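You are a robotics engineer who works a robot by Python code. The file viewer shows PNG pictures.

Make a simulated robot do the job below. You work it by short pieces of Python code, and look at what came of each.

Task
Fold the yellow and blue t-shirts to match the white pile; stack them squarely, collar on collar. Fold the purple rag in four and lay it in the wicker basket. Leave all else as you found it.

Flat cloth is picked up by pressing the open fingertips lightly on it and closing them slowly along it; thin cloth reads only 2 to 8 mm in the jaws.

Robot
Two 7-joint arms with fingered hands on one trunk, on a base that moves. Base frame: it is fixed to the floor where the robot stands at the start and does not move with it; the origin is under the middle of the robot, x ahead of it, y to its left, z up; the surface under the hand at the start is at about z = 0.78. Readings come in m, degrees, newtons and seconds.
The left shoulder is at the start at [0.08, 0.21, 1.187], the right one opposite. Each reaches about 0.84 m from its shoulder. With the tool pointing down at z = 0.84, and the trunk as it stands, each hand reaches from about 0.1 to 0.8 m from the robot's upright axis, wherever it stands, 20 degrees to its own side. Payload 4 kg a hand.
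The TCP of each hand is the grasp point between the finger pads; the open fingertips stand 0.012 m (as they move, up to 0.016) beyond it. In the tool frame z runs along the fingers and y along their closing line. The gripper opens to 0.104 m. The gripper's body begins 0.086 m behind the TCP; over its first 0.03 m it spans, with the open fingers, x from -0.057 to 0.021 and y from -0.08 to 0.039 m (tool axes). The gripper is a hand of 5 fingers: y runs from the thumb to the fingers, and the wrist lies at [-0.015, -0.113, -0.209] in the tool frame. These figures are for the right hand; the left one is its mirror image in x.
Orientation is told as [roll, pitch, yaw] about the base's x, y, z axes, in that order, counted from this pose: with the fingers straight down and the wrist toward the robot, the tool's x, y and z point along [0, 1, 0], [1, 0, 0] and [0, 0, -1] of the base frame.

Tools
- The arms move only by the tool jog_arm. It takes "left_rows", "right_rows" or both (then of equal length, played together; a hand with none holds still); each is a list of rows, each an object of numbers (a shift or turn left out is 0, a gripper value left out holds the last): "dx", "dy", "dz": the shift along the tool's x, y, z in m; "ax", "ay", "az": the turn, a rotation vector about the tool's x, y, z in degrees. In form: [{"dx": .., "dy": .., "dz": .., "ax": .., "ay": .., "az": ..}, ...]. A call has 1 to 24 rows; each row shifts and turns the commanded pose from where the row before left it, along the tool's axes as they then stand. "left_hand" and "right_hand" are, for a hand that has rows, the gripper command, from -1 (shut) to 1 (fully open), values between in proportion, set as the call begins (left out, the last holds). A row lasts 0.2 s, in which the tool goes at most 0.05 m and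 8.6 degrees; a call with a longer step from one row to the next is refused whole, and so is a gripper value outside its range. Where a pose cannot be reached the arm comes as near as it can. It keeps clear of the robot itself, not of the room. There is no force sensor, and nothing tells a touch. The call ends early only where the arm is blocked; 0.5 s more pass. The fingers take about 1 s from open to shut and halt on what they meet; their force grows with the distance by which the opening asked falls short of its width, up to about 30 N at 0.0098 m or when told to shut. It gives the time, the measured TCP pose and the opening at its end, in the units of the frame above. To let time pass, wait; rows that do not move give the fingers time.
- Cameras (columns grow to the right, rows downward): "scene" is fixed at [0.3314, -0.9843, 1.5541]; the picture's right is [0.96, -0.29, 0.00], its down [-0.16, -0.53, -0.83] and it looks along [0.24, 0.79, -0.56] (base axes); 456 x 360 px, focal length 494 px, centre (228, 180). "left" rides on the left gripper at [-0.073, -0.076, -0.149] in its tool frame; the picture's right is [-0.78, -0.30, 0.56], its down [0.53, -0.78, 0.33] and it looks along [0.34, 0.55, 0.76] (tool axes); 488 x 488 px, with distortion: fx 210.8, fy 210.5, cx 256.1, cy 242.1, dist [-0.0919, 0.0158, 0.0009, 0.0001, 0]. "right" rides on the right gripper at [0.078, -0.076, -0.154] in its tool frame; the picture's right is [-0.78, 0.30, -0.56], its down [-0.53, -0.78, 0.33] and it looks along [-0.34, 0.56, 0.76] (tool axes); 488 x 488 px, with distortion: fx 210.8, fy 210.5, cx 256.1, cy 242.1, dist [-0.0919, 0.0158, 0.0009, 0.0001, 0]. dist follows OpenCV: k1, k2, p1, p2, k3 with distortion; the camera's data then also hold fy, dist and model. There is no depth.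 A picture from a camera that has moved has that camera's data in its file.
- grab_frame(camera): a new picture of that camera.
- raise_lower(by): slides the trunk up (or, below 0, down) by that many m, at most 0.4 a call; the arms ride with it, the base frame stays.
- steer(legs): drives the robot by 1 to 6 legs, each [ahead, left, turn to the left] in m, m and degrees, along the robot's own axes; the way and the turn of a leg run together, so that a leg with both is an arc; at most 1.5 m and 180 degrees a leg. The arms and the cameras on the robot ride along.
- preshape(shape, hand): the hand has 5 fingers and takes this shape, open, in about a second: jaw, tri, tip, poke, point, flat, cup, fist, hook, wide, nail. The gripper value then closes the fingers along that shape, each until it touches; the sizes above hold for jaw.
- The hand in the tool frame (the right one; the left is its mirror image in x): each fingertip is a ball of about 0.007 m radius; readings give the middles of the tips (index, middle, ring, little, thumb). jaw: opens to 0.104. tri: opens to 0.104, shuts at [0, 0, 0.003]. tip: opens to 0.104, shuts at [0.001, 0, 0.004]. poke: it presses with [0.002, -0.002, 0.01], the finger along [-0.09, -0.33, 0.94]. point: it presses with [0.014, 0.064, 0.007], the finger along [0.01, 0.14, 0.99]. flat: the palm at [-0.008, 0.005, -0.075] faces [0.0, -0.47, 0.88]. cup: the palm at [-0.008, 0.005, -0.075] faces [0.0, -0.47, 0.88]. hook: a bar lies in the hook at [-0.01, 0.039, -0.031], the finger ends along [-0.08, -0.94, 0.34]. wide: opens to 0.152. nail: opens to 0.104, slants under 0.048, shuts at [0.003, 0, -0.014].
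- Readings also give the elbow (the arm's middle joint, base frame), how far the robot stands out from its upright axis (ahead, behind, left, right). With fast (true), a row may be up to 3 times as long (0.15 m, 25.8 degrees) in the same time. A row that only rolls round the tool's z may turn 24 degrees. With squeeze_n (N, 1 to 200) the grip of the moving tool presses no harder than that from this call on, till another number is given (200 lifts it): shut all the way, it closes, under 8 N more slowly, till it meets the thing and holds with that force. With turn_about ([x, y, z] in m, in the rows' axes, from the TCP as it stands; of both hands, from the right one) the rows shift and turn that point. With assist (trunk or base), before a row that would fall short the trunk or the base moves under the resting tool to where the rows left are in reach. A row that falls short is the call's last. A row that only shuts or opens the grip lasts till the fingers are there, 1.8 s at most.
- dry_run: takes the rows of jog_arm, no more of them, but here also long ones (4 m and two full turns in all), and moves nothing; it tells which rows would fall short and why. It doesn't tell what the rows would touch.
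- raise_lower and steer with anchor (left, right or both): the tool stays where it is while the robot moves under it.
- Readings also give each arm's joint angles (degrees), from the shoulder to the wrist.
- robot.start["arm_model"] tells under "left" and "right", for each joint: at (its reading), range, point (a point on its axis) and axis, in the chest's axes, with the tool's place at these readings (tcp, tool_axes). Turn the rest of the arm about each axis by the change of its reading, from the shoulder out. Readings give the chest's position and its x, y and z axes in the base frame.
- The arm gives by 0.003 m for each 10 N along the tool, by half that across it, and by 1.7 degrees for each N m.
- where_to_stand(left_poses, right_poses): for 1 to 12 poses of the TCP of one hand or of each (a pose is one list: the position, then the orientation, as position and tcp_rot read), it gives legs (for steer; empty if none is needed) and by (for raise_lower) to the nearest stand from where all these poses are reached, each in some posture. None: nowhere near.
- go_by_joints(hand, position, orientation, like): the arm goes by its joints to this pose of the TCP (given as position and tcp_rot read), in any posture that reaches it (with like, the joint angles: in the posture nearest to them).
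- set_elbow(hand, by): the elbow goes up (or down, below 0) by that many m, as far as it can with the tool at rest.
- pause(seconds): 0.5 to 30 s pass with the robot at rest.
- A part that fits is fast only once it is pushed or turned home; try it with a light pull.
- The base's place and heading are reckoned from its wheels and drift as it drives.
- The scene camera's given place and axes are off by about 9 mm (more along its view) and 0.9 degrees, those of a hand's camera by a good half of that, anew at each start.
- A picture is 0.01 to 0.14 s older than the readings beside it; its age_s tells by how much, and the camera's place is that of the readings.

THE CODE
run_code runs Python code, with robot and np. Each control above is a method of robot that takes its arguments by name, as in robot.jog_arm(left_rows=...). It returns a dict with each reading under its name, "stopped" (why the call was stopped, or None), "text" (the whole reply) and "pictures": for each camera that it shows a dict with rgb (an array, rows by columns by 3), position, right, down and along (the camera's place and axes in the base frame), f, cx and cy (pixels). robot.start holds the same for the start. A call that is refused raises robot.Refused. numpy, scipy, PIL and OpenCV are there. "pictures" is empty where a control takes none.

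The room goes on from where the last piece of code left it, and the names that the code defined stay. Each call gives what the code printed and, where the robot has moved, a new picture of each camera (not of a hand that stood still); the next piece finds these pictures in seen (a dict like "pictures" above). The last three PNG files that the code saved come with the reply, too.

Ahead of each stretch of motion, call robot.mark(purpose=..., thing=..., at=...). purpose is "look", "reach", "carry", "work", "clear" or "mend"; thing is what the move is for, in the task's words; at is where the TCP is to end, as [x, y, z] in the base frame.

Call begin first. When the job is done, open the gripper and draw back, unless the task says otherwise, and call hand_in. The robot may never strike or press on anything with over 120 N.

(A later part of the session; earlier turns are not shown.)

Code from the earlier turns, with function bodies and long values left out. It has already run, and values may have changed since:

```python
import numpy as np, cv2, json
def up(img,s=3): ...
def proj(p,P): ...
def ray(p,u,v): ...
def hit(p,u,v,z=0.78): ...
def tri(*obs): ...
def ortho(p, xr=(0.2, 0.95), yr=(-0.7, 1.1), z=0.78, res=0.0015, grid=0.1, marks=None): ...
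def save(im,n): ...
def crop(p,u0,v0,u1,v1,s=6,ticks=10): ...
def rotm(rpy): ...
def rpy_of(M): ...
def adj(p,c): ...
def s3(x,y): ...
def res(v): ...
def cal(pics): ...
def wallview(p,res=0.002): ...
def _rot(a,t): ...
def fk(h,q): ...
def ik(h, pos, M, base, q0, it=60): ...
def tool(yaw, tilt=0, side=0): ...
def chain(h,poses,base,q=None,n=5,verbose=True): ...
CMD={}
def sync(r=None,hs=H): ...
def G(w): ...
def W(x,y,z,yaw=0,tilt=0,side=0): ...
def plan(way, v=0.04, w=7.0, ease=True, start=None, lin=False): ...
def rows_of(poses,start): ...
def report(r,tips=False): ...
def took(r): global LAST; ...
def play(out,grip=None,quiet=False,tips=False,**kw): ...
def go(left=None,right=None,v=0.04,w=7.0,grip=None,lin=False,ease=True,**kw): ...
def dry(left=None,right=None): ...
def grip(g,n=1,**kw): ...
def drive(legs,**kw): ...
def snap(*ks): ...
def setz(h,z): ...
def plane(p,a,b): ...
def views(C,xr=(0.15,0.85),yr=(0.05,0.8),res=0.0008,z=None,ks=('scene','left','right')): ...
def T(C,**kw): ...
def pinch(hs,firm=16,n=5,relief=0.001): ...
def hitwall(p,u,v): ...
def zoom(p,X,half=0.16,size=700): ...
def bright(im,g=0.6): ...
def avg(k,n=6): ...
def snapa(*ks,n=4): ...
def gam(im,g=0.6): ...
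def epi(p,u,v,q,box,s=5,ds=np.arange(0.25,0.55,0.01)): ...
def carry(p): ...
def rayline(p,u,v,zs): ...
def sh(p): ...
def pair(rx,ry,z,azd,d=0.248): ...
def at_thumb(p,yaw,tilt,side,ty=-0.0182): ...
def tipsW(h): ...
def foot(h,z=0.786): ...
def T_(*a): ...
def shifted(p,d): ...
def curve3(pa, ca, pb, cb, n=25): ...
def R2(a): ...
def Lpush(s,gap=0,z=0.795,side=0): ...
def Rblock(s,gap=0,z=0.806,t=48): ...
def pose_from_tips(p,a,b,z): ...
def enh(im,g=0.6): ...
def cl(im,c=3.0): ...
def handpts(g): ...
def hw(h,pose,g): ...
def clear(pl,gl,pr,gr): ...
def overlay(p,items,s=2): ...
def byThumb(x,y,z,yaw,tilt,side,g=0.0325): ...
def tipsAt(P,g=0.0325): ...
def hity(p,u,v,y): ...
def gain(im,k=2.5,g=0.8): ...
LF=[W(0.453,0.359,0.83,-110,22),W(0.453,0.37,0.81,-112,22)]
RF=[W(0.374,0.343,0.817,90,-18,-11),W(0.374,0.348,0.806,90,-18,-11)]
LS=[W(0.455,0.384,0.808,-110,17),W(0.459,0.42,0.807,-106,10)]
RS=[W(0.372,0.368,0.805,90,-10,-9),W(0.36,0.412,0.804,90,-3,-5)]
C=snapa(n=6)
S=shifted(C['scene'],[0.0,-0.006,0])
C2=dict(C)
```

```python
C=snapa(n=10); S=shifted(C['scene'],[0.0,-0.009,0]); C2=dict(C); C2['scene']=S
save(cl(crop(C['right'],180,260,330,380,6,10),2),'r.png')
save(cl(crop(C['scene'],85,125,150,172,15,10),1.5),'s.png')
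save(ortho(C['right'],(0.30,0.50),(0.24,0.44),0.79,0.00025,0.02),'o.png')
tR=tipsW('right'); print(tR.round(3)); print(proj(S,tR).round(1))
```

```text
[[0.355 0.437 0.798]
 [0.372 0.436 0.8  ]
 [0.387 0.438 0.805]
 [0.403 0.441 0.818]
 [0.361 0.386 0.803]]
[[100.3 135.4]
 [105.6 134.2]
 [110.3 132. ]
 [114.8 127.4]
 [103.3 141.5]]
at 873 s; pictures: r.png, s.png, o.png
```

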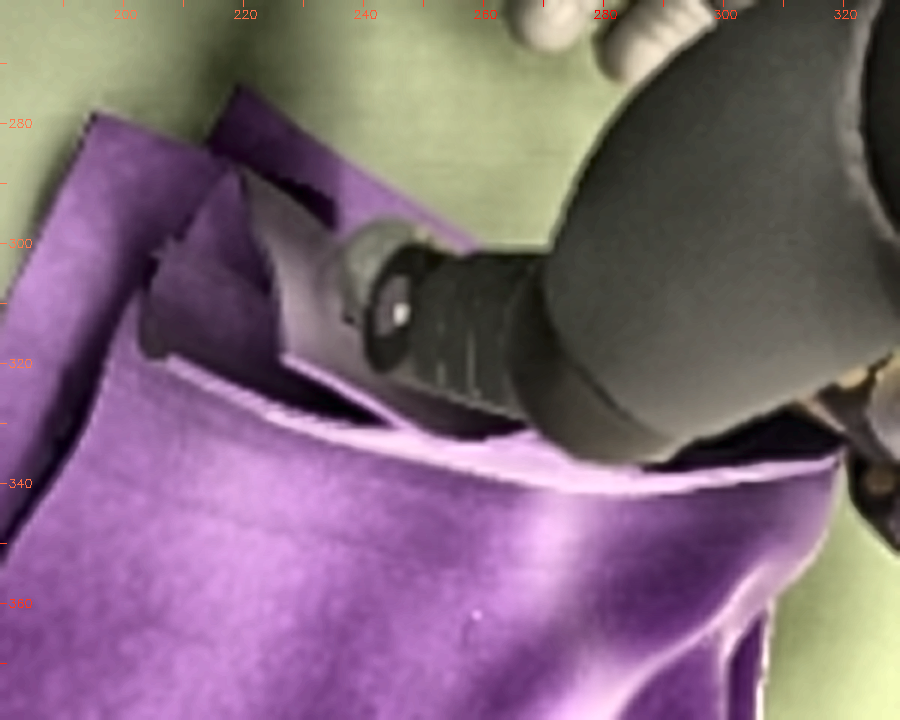

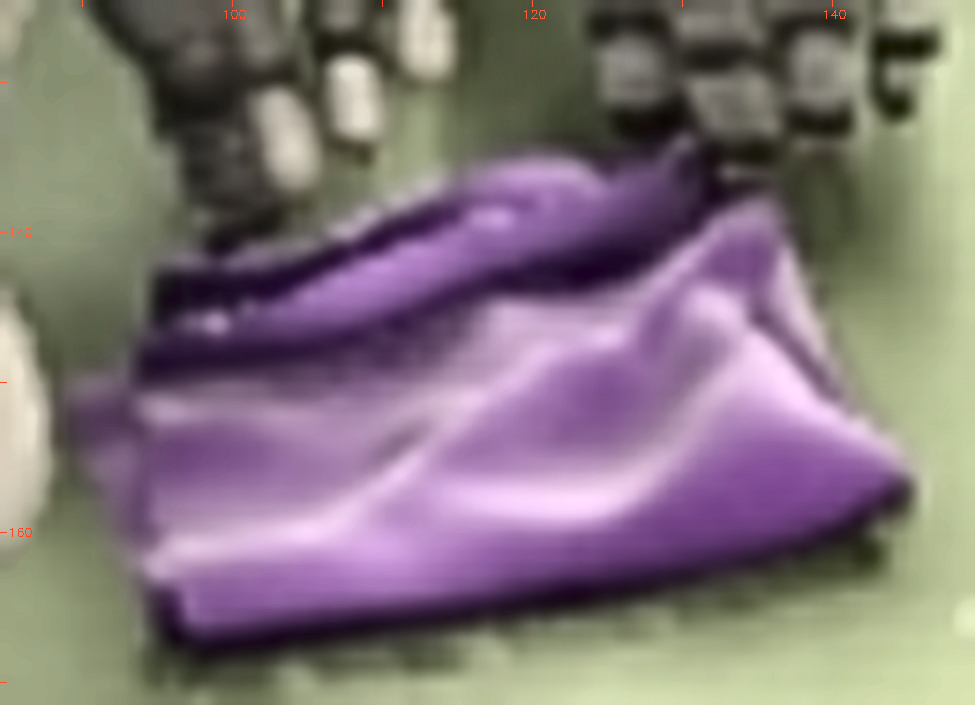

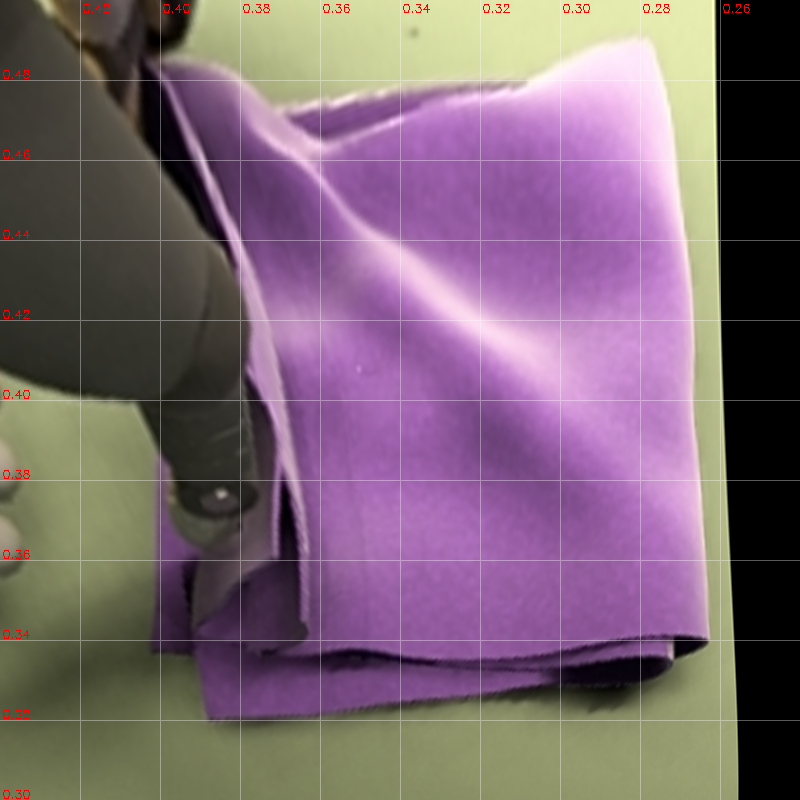

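```python
LA=[W(0.462,0.443,0.807,-104,8),W(0.475,0.46,0.85,-98,5),W(0.49,0.47,0.885,-92,3)]
RA=[W(0.36,0.42,0.82,90,-2,-4),W(0.368,0.385,0.845,90,-4,-2),W(0.385,0.335,0.835,90,-8,0)]
out=plan({'left':LA,'right':RA},[0.012,0.025,0.025],6)
print([clear(a,0.015,b,0.025)[0] for a,b in zip(out['left'],out['right'])])
dry(LA,RA)
robot.mark(purpose='clear',thing='purple rag: draw back from the second fold',at=[0.49,0.47,0.885])
play(out,tips=True)
C=snapa(n=6); S=shifted(C['scene'],[0.0,-0.009,0]); C2=dict(C); C2['scene']=S
save(gain(crop(C['left'],230,110,430,310,4,10),1.3),'l.png')
save(gain(crop(C['right'],150,180,350,380,4,10),1.2),'r.png')
save(gain(crop(C['scene'],80,115,175,200,10,10),1.2),'s.png')
```

```text
[0.024, 0.024, 0.022, 0.018, 0.022, 0.033, 0.041, 0.046]
every row is in reach
left fingertips at the last pose, as now bent (base frame): [[0.483, 0.455, 0.883], [0.5, 0.454, 0.883], [0.517, 0.454, 0.887], [0.532, 0.451, 0.899], [0.49, 0.486, 0.883]]
right fingertips at the last pose, as now bent (base frame): [[0.379, 0.359, 0.828], [0.396, 0.358, 0.828], [0.412, 0.36, 0.832], [0.428, 0.364, 0.843], [0.385, 0.308, 0.836]]
t=874.9 stop=None base=[-0.0192, 0.3402, -0.3] chest z=1.1869
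 l pos=[0.4892, 0.47, 0.8861] rot=[-0.2, -3.0, -92.0] open=0.0148 err_mm=[-0.8  0.   1.1] 0.2deg elb=[0.248, 0.742, 1.051] q=[42, 64, -75, 73, 97, -79, -67]
   tips=[[-0.0062, 0.0157, 0.0038], [0.0112, 0.0145, 0.0042], [0.0277, 0.0148, -0.0006], [0.0434, 0.0172, -0.0126], [0.0002, -0.016, 0.0029]] z=[0.8831 0.8826 0.8874 0.8994 0.8824]
 r pos=[0.3856, 0.3336, 0.8352] rot=[-0.1, 8.2, 89.8] open=0.0366 err_mm=[ 0.6 -1.4  0.2] 0.3deg elb=[0.253, -0.007, 1.003] q=[30, 53, -82, 94, -112, 74, 147]
   tips=[[0.006, 0.0252, 0.0044], [-0.0109, 0.0245, 0.0036], [-0.0264, 0.026, 0.0], [-0.0434, 0.0281, -0.0118], [0.0002, -0.0257, 0.0026]] z=[0.8272 0.8282 0.8315 0.8429 0.8363]
at 875 s; pictures: scene, right, left, l.png, r.png, s.png
```

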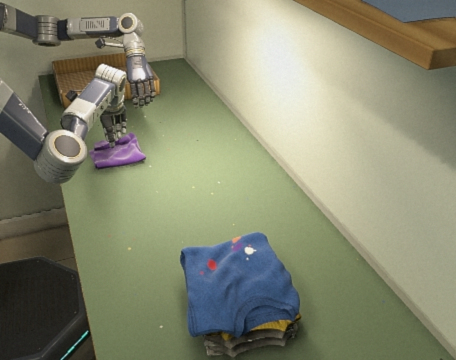

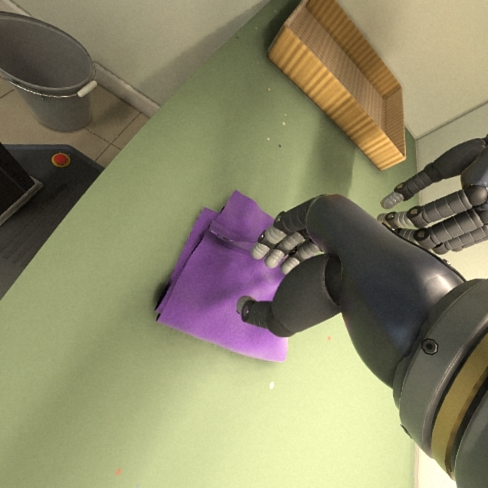

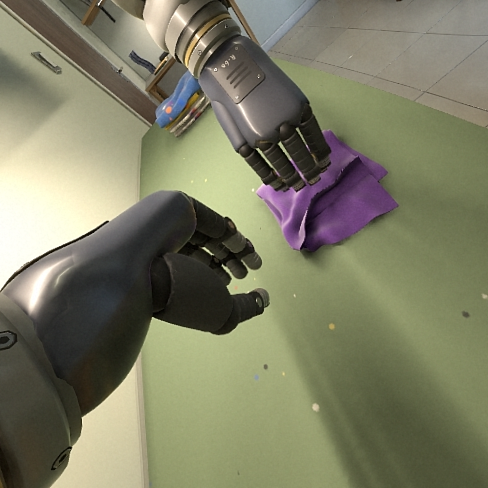

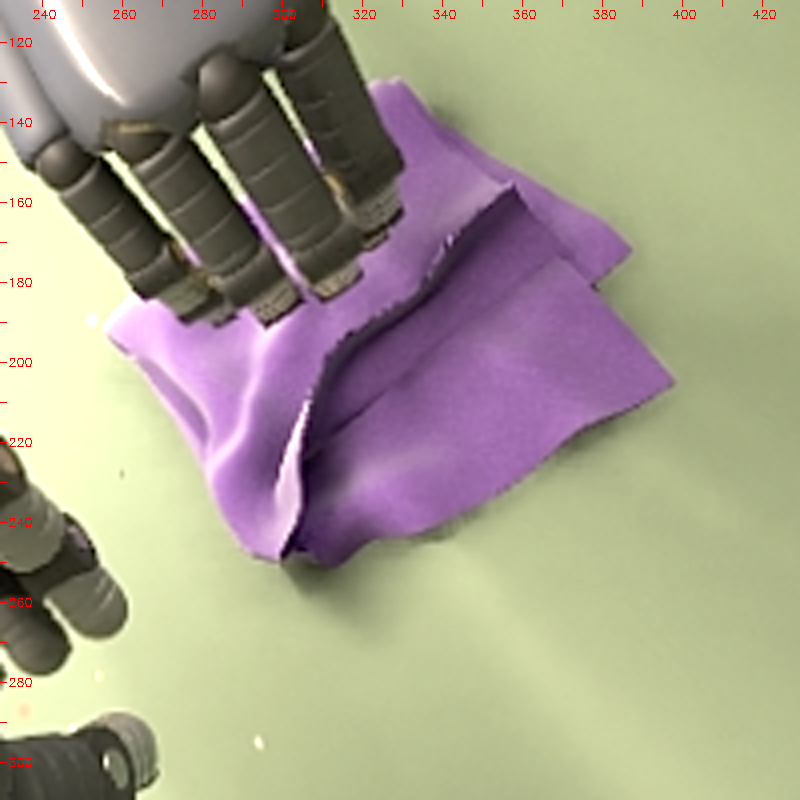

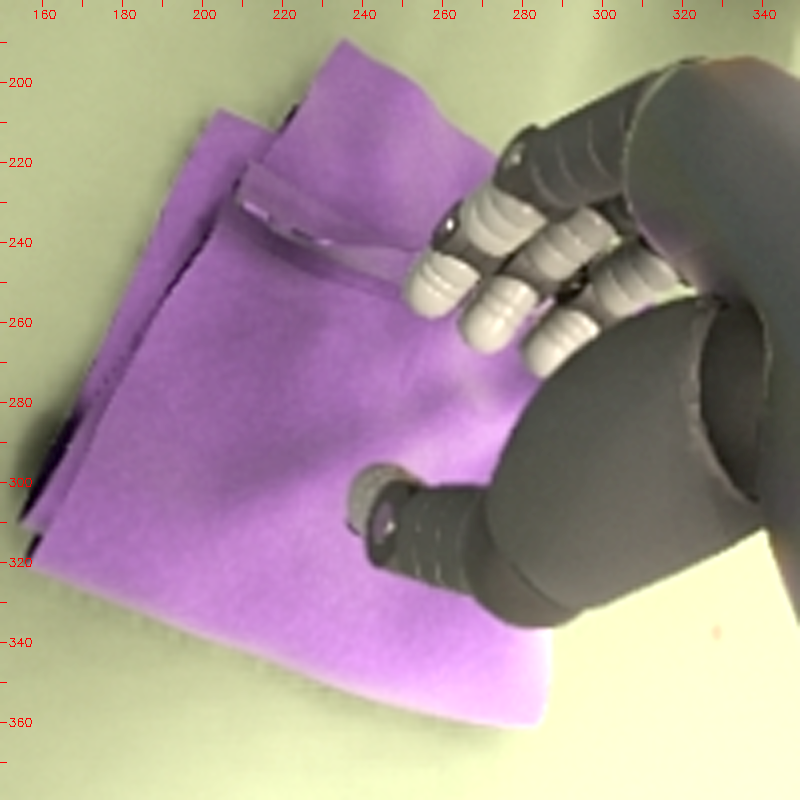

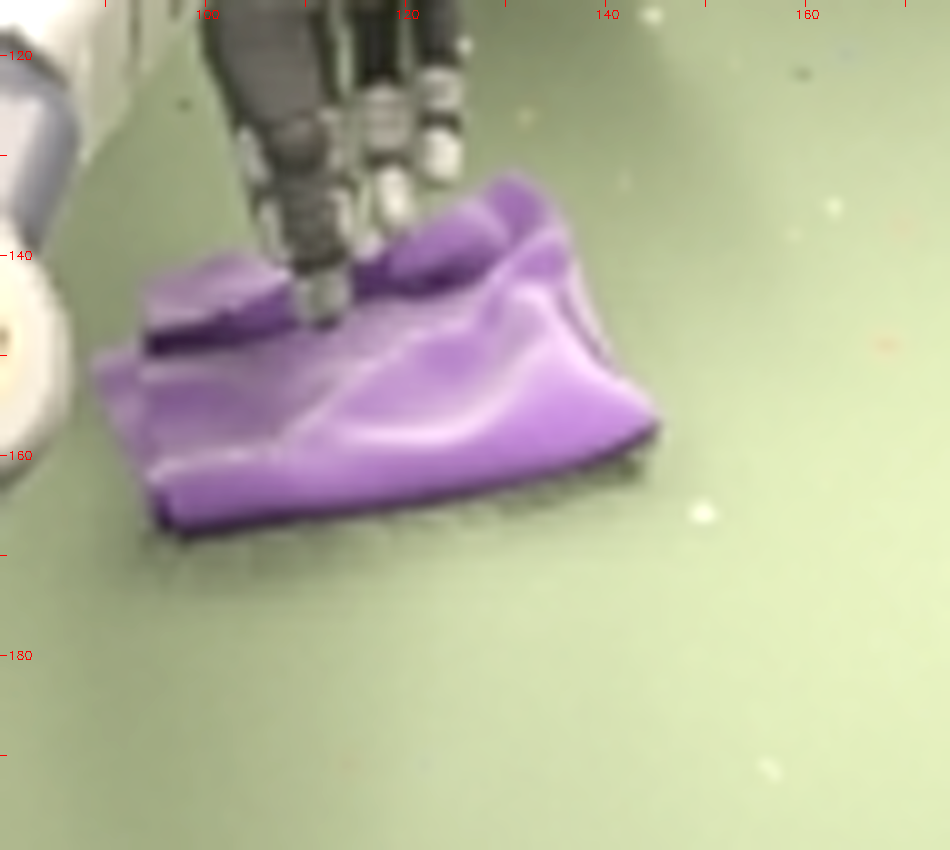

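```python
print('A',T(C,l=(398,205),r=(235.5,189.5)),'D',T(C,l=(387,172),r=(204.5,207)))
print('lip corner',T(C,l=(358,156),r=(208.5,229)),'lip foot',T(C,l=(368,173),r=(213,219.5)))
X=curve3(C['right'],[(216,233),(225,237),(235,241),(245,245)],C['left'],[(358,156),(342,171),(333,182),(312,196),(305,213),(299,235),(299,249)])
X=curve3(C['left'],[(333,182),(312,196),(305,213),(299,235),(299,249)],S,[(94,147),(102,145),(110,141),(120,137),(127,134),(130,132),(133,134)])
save(ortho(C['left'],(0.30,0.50),(0.24,0.44),0.79,0.00025,0.02),'o.png')
save(ortho(C['right'],(0.30,0.50),(0.24,0.44),0.79,0.00025,0.02),'o2.png')
```

```text
A (array([0.3398, 0.4338, 0.7841]), [0.003, 0.003]) D (array([0.3202, 0.3892, 0.7849]), [0.0028, 0.0028])
lip corner (array([0.3344, 0.3597, 0.807 ]), [0.0015, 0.0015]) lip foot (array([0.3361, 0.3785, 0.791 ]), [0.0009, 0.0009])
(216, 233) [350.7 162.8] [0.344 0.361 0.805] 0.0
(225, 237) [344.8 168.4] [0.354 0.362 0.805] 0.0
(235, 241) [338.5 175.3] [0.366 0.365 0.805] 0.0001
(245, 245) [331.9 182.7] [0.378 0.368 0.804] 0.0001
(333, 182) [108.9 141.6] [0.377 0.371 0.808] 0.0001
(312, 196) [118.6 137.6] [0.407 0.375 0.815] 0.0
(305, 213) [124.3 135.1] [0.426 0.389 0.814] 0.0
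(299, 235) [130.3 132.2] [0.447 0.409 0.811] 0.0
(299, 249) [133. 134.] [0.457 0.419 0.799] 0.0011
at 875 s; pictures: o.png, o2.png
```

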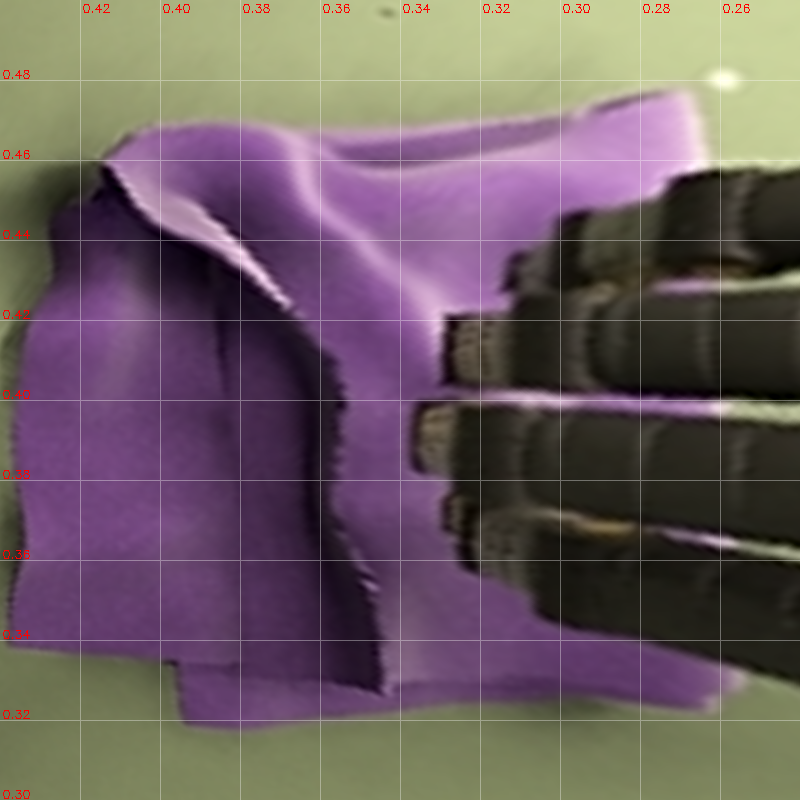

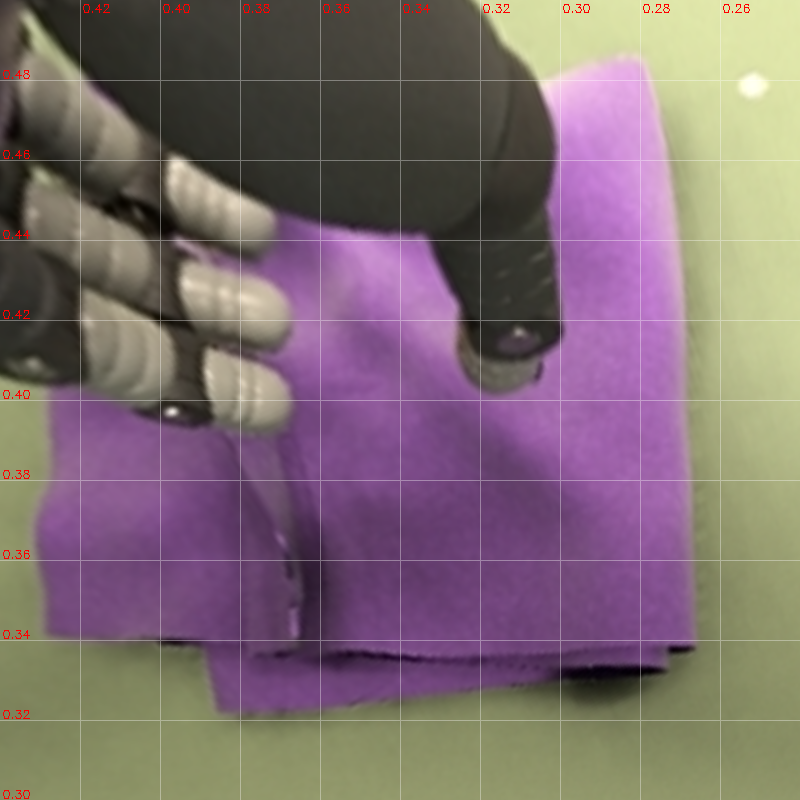

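```python
g=0.0257
RA=[byThumb(0.366,0.338,0.805,90,12,0,g),byThumb(0.366,0.352,0.7985,90,14,0,g),byThumb(0.366,0.378,0.80,90,10,0,g),byThumb(0.366,0.391,0.7935,90,8,0,g)]
print([clear(CMD['left'],0.015,b,g)[0] for b in RA]); dry(None,RA)
robot.mark(purpose='work',thing='purple rag: press the top lip flat',at=[float(v) for v in RA[-1][0]])
go(None,RA,v=[0.015,0.008,0.007,0.006],w=6,tips=True)
C=snapa(n=6); S=shifted(C['scene'],[0.0,-0.009,0]); C2=dict(C); C2['scene']=S
save(gain(crop(C['left'],230,110,430,310,4,10),1.3),'l.png')
save(gain(crop(C['right'],130,230,330,430,4,10),1.2),'r.png')
save(gain(crop(C['scene'],80,115,175,200,10,10),1.2),'s.png')
```

```text
[0.064, 0.058, 0.046, 0.047]
every row is in reach
right fingertips at the last pose, as now bent (base frame): [[0.361, 0.441, 0.799], [0.378, 0.441, 0.799], [0.394, 0.441, 0.804], [0.41, 0.441, 0.816], [0.366, 0.39, 0.793]]
t=877.7 stop=None base=[-0.0192, 0.3402, -0.3] chest z=1.1869
 l pos=[0.489, 0.47, 0.8863] rot=[-0.1, -3.0, -92.0] open=0.0148 err_mm=[-1.   0.   1.3] 0.1deg elb=[0.248, 0.742, 1.052] q=[42, 64, -75, 73, 97, -79, -67]
   tips=[[-0.0062, 0.0157, 0.0038], [0.0112, 0.0145, 0.0042], [0.0277, 0.0148, -0.0006], [0.0434, 0.0172, -0.0126], [0.0002, -0.016, 0.0029]] z=[0.8833 0.8828 0.8876 0.8997 0.8826]
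 r pos=[0.3668, 0.4155, 0.8] rot=[-0.2, -8.2, 90.1] open=0.0366 err_mm=[ 0.8 -0.5 -0. ] 0.3deg elb=[0.218, 0.021, 0.957] q=[28, 40, -83, 89, -111, 58, 137]
   tips=[[0.006, 0.0252, 0.0044], [-0.0109, 0.0245, 0.0036], [-0.0264, 0.026, 0.0], [-0.0434, 0.0281, -0.0118], [0.0002, -0.0257, 0.0026]] z=[0.7992 0.8    0.8038 0.8158 0.7938]
at 878 s; pictures: scene, right, l.png, r.png, s.png
```

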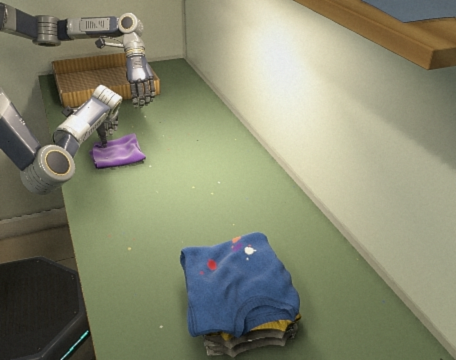

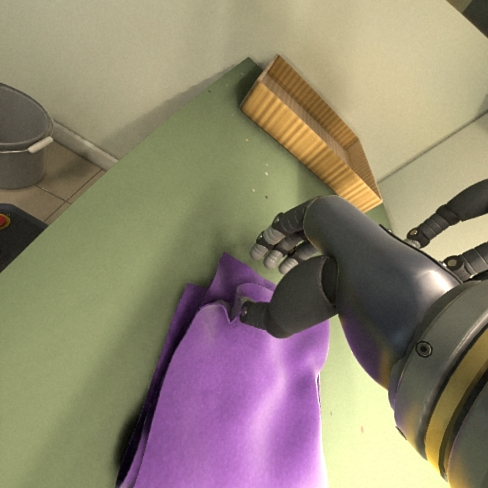

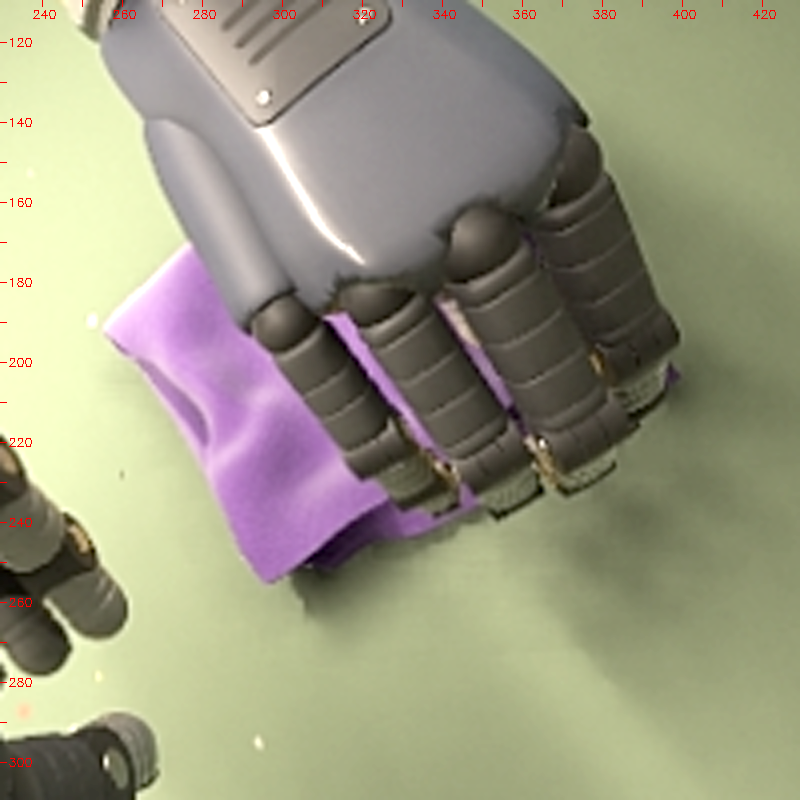

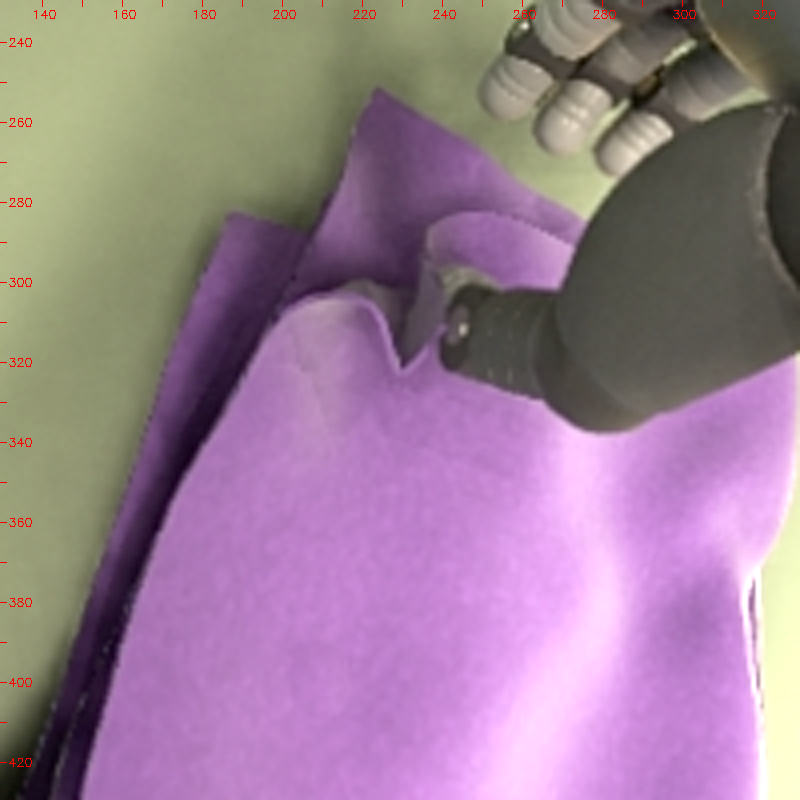

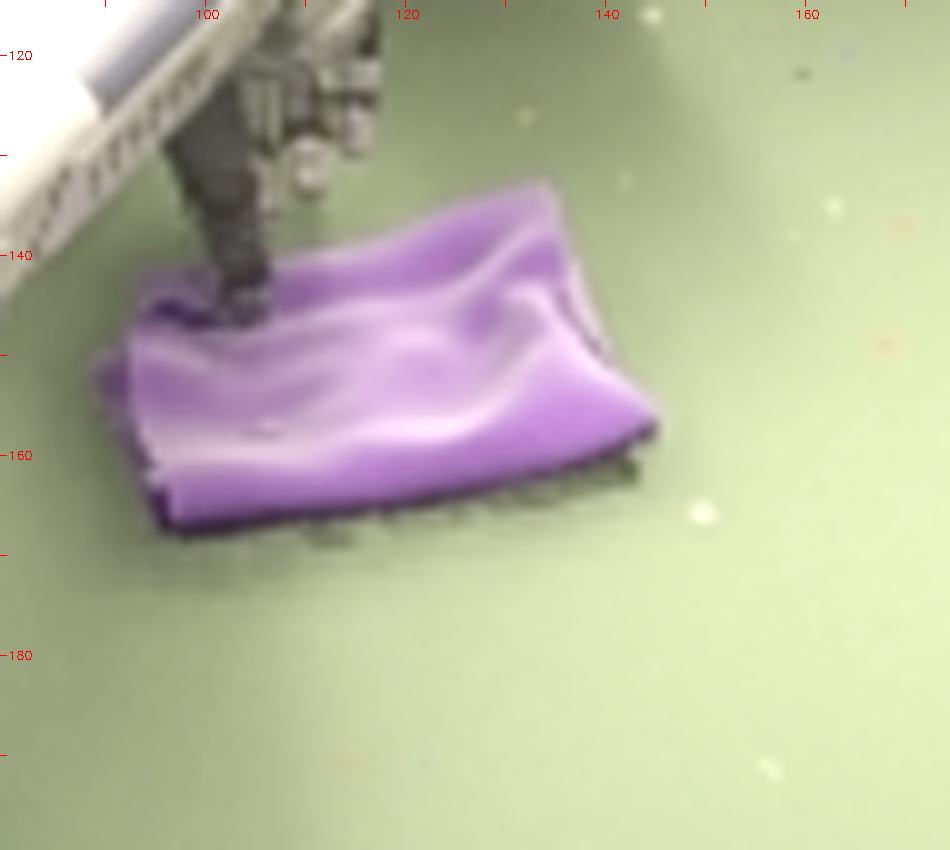

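```python
RA=[byThumb(0.358,0.386,0.797,90,9,4,g),byThumb(0.343,0.394,0.797,90,9,6,g),byThumb(0.336,0.399,0.7925,90,9,6,g)]
robot.mark(purpose='work',thing='purple rag: press the top corner flat',at=[float(v) for v in RA[-1][0]])
go(None,RA,v=0.006,w=6,tips=True)
C=snapa(n=6); S=shifted(C['scene'],[0.0,-0.009,0]); C2=dict(C); C2['scene']=S
save(gain(crop(C['right'],170,230,370,430,4,10),1.2),'r.png')
save(gain(crop(C['scene'],80,115,175,200,10,10),1.2),'s.png')
```

```text
t=879.7 stop=None base=[-0.0192, 0.3402, -0.3] chest z=1.1869
 l pos=[0.489, 0.4699, 0.8864] rot=[-0.1, -3.0, -92.0] open=0.0148 err_mm=[-1.  -0.1  1.4] 0.1deg elb=[0.248, 0.742, 1.052] q=[42, 64, -75, 73, 97, -79, -67]
   tips=[[-0.0062, 0.0157, 0.0038], [0.0112, 0.0145, 0.0042], [0.0277, 0.0148, -0.0006], [0.0434, 0.0172, -0.0126], [0.0002, -0.016, 0.0029]] z=[0.8834 0.8829 0.8877 0.8998 0.8827]
 r pos=[0.3365, 0.4238, 0.7993] rot=[5.6, -8.9, 89.7] open=0.0366 err_mm=[ 0.2 -0.1 -0.2] 0.5deg elb=[0.213, 0.024, 0.952] q=[28, 39, -83, 89, -109, 59, 140]
   tips=[[0.006, 0.0252, 0.0044], [-0.0109, 0.0245, 0.0036], [-0.0264, 0.026, 0.0], [-0.0434, 0.0281, -0.0118], [0.0002, -0.0257, 0.0026]] z=[0.7995 0.7985 0.8008 0.8111 0.7928]
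at 880 s; pictures: scene, right, r.png, s.png
```

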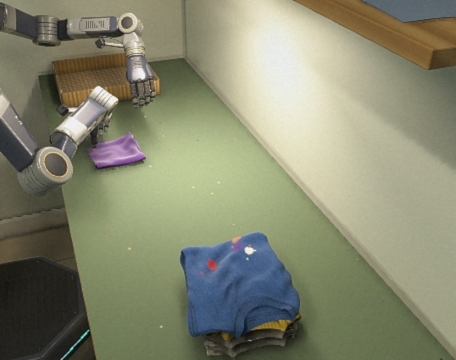

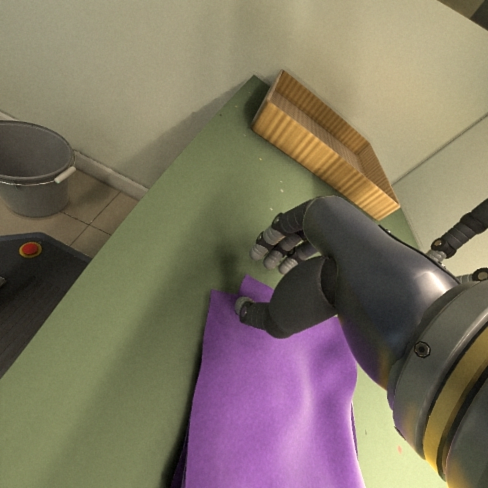

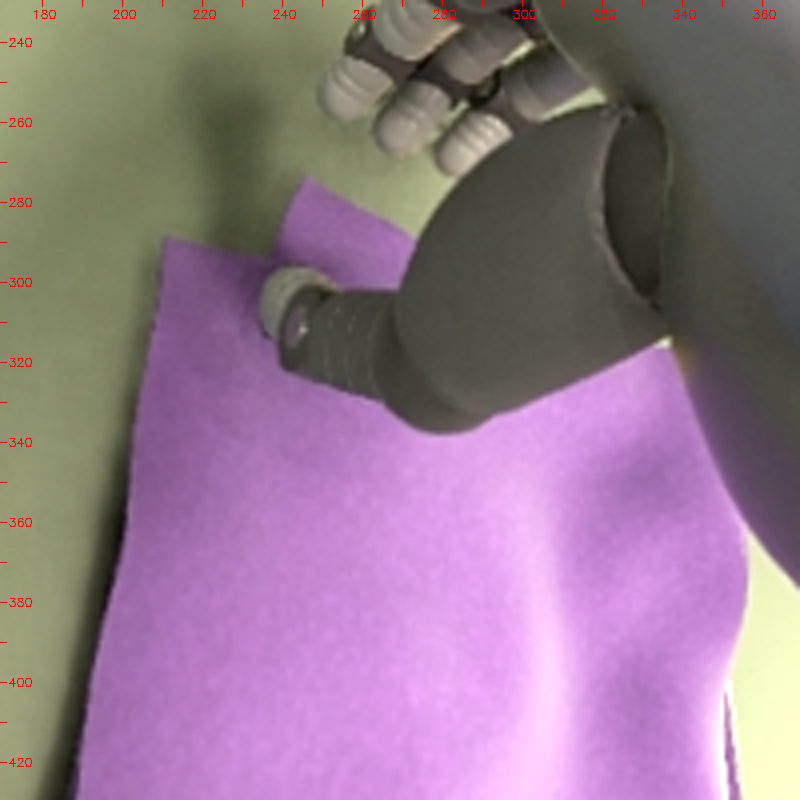

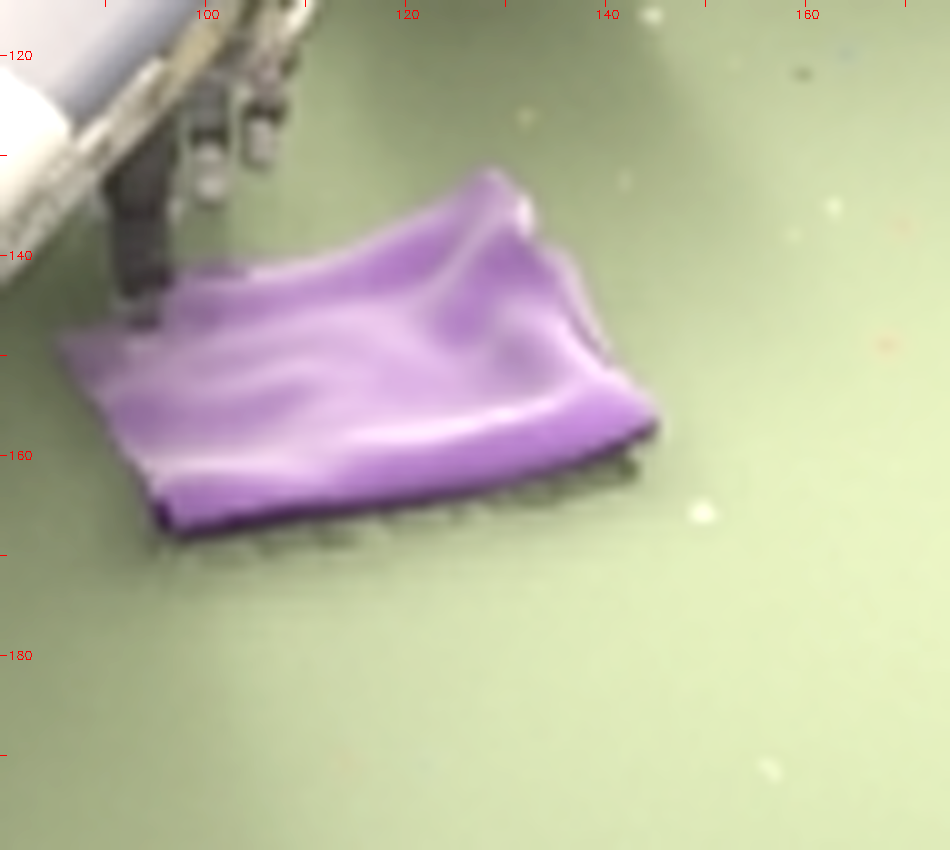

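```python
RA=[byThumb(0.336,0.399,0.7912,90,9,6,g),byThumb(0.352,0.399,0.7912,90,9,6,g)]
robot.mark(purpose='work',thing='purple rag: square the top layer',at=[float(v) for v in RA[-1][0]])
go(None,RA,v=0.005,w=6,tips=True)
C=snapa(n=6); S=shifted(C['scene'],[0.0,-0.009,0]); C2=dict(C); C2['scene']=S
save(gain(crop(C['right'],160,230,360,430,4,10),1.2),'r.png')
save(gain(crop(C['scene'],80,115,175,200,10,10),1.2),'s.png')
```

```text
t=881.3 stop=None base=[-0.0192, 0.3402, -0.3] chest z=1.1869
 l pos=[0.4889, 0.47, 0.8864] rot=[-0.1, -3.0, -92.0] open=0.0148 err_mm=[-1.1  0.   1.4] 0.1deg elb=[0.248, 0.742, 1.052] q=[42, 64, -75, 73, 97, -79, -67]
   tips=[[-0.0062, 0.0157, 0.0038], [0.0112, 0.0145, 0.0042], [0.0277, 0.0148, -0.0006], [0.0434, 0.0172, -0.0126], [0.0002, -0.016, 0.0029]] z=[0.8834 0.8829 0.8877 0.8998 0.8827]
 r pos=[0.3525, 0.4232, 0.7987] rot=[5.6, -8.8, 89.7] open=0.034 err_mm=[ 0.2 -0.7  0.5] 0.6deg elb=[0.222, 0.027, 0.957] q=[26, 40, -81, 86, -106, 59, 138]
   tips=[[0.006, 0.0252, 0.0044], [-0.0109, 0.0245, 0.0036], [-0.0264, 0.026, 0.0], [-0.0434, 0.0281, -0.0118], [0.001, -0.0244, 0.0034]] z=[0.7988 0.7979 0.8001 0.8104 0.7917]
at 881 s; pictures: scene, right, r.png, s.png
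```

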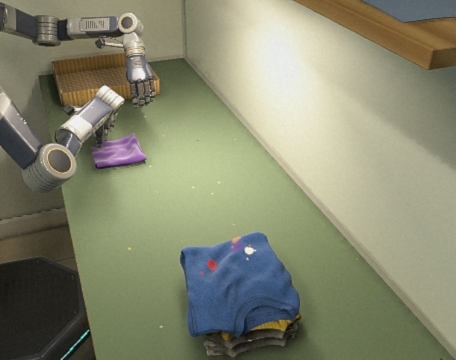

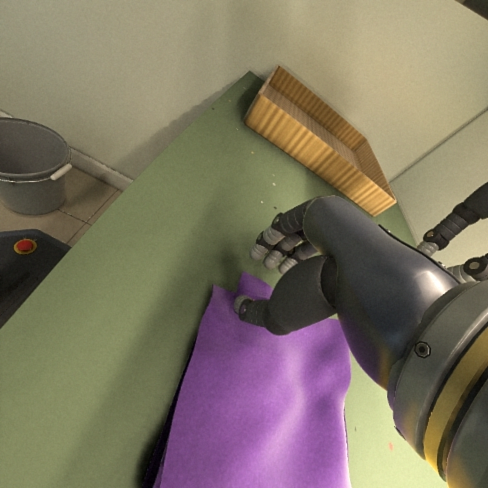

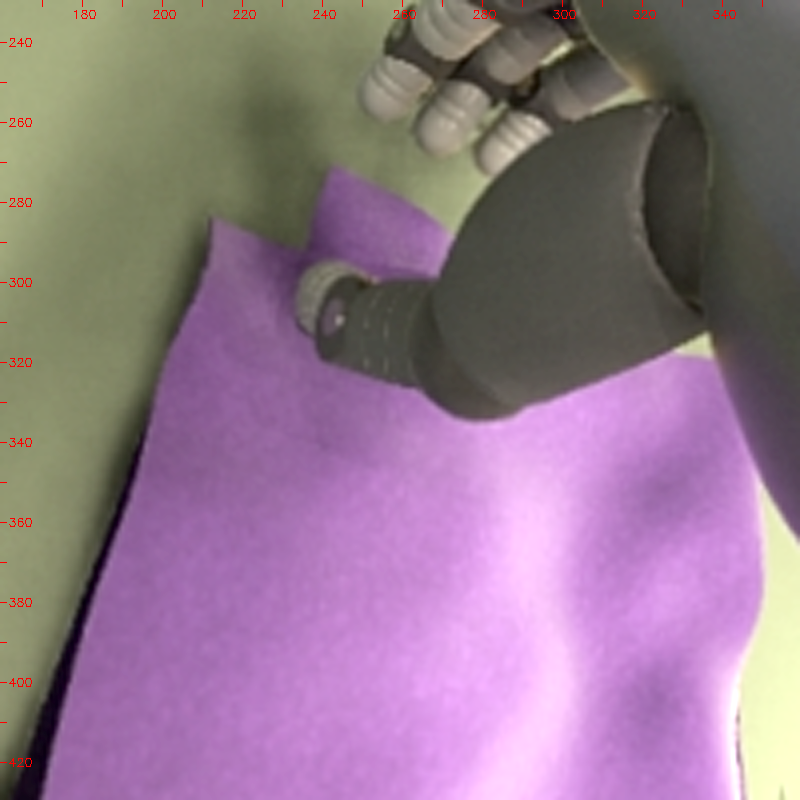

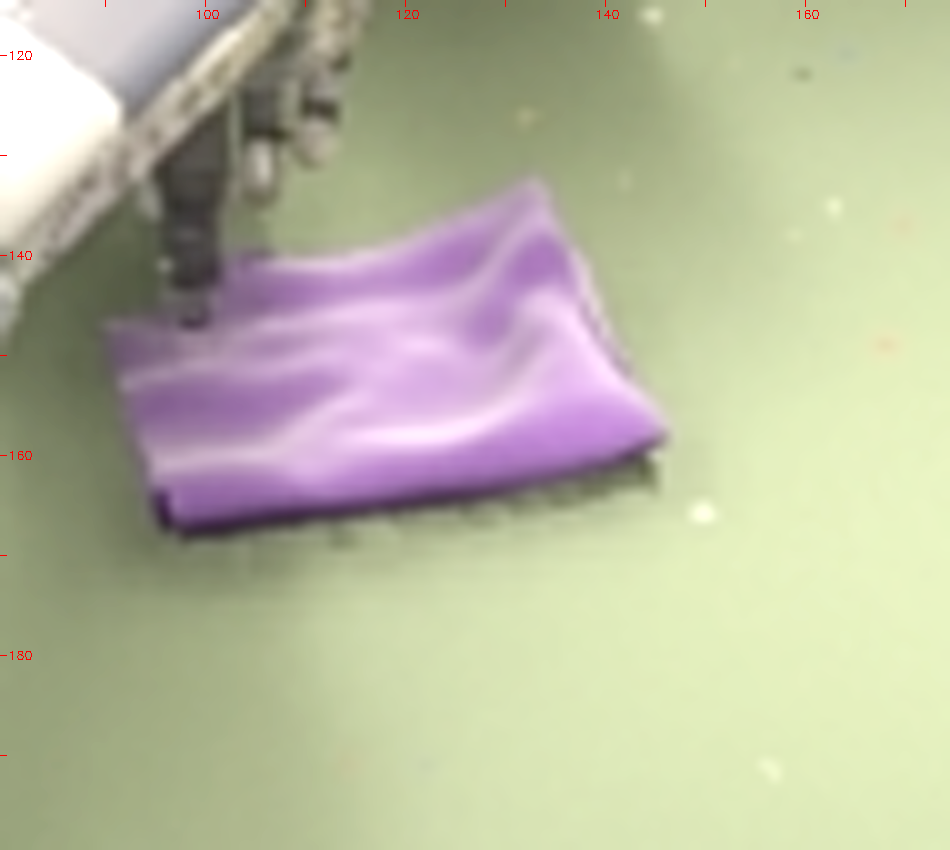

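```python
RA=[W(0.351,0.421,0.835,90,8,4),W(0.33,0.28,0.875,85,6,0),W(0.32,0.12,0.885,78,6,0)]
LA=[W(0.489,0.465,0.886,-92,3),W(0.465,0.38,0.878,-90,1),W(0.408,0.284,0.835,-86,-2)]
out=plan({'left':LA,'right':RA},[0.025,0.04,0.04],7)
print([clear(a,0.03,b,0.025)[0] for a,b in zip(out['left'],out['right'])])
dry(LA,RA)
robot.mark(purpose='reach',thing='purple rag, folded: its closed crease',at=[0.408,0.284,0.835])
play(out,{'left':0.05},tips=True)
C=snapa(n=6); S=shifted(C['scene'],[0.0,-0.009,0]); C2=dict(C); C2['scene']=S
save(crop(C['left'],200,230,488,488,3,10),'l.png')
save(gain(crop(C['right'],180,100,380,300,4,10),1.1),'r.png')
save(ortho(C['left'],(0.28,0.52),(0.22,0.46),0.79,0.0003,0.02),'o.png')
```

```text
[0.052, 0.052, 0.052, 0.051, 0.055, 0.06, 0.056, 0.056, 0.059, 0.066, 0.071]
every row is in reach
left fingertips at the last pose, as now bent (base frame): [[0.403, 0.269, 0.832], [0.42, 0.27, 0.832], [0.436, 0.271, 0.836], [0.452, 0.268, 0.848], [0.406, 0.3, 0.834]]
right fingertips at the last pose, as now bent (base frame): [[0.319, 0.146, 0.884], [0.335, 0.142, 0.884], [0.351, 0.139, 0.888], [0.367, 0.137, 0.9], [0.313, 0.096, 0.88]]
t=884.8 stop=None base=[-0.0192, 0.3402, -0.3] chest z=1.1873
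 l pos=[0.4075, 0.2832, 0.8362] rot=[0.1, 2.1, -85.9] open=0.0488 err_mm=[-0.5 -0.8  1.2] 0.2deg elb=[0.292, 0.665, 1.034] q=[22, 60, -86, 86, 74, -59, -27]
   tips=[[-0.0055, 0.0322, 0.0038], [0.0116, 0.0318, 0.0045], [0.028, 0.0315, 0.0001], [0.0438, 0.034, -0.0135], [-0.0003, -0.0335, 0.0034]] z=[0.8312 0.8306 0.835  0.8485 0.834 ]
 r pos=[0.3197, 0.1194, 0.8854] rot=[-0.1, -6.1, 77.7] open=0.0374 err_mm=[-0.3 -0.6  0.4] 0.3deg elb=[0.028, -0.095, 0.99] q=[92, 49, -88, 112, -90, 85, 119]
   tips=[[0.006, 0.0252, 0.0044], [-0.0109, 0.0245, 0.0036], [-0.0264, 0.026, 0.0], [-0.0434, 0.0281, -0.0118], [0.0, -0.026, 0.002]] z=[0.8837 0.8844 0.8882 0.9002 0.8806]
at 885 s; pictures: scene, right, left, l.png, r.png, o.png
```

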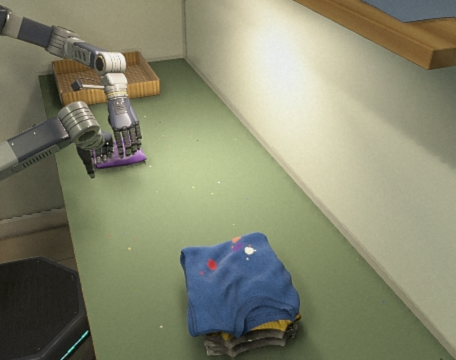

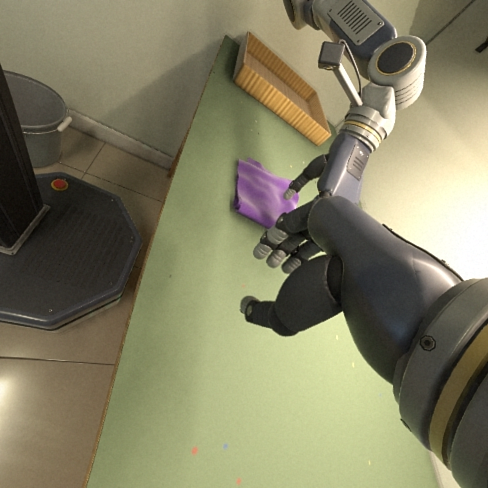

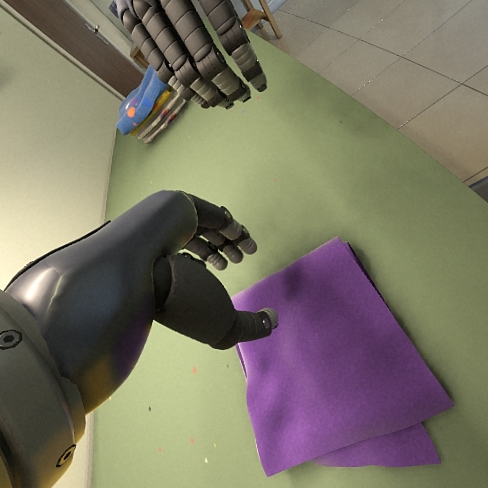

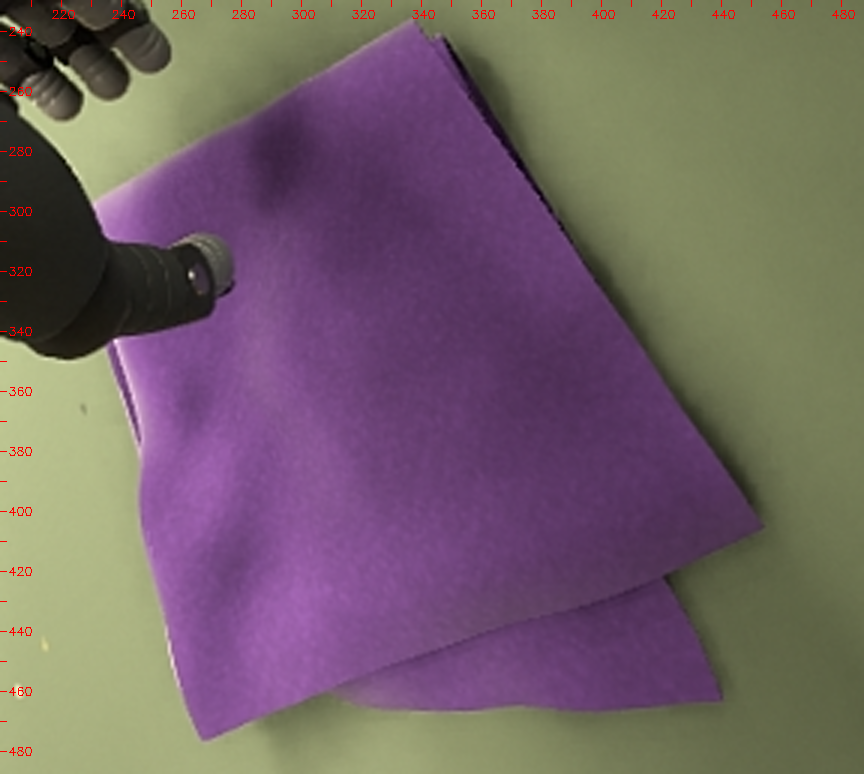

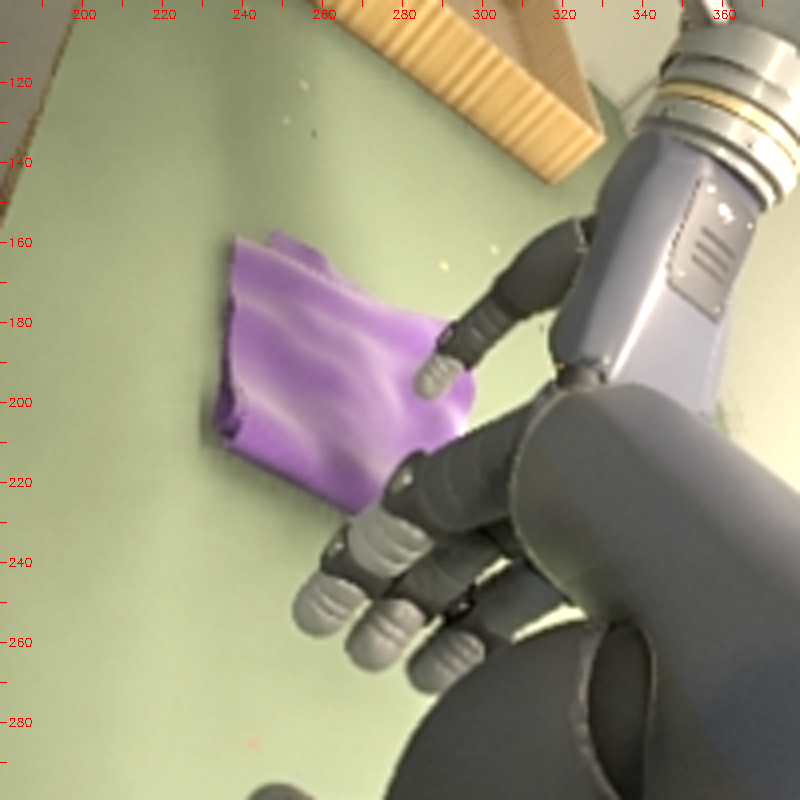

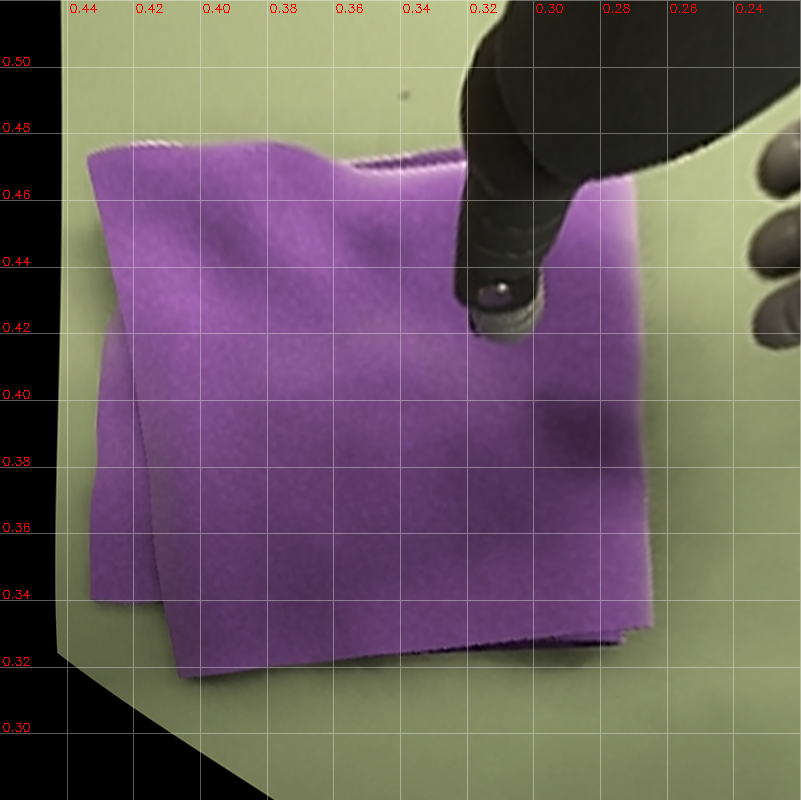

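```python
C=snapa(n=10); S=shifted(C['scene'],[0.0,-0.009,0]); C2=dict(C); C2['scene']=S
save(crop(C['right'],215,20,345,155,7,10),'r.png')
save(crop(C['scene'],35,40,175,115,7,10),'s.png')
save(crop(robot.start['pictures']['scene'],35,40,175,115,7,10),'s0.png')
print('crease near',T(C,l=(338,237),r=(235,210)),'far',hit(C['left'],231,297,0.80))
```

```text
crease near (array([0.3324, 0.2671, 0.7933]), [0.0005, 0.0005]) far [0.4591065  0.27438948 0.8       ]
at 885 s; pictures: r.png, s.png, s0.png
```

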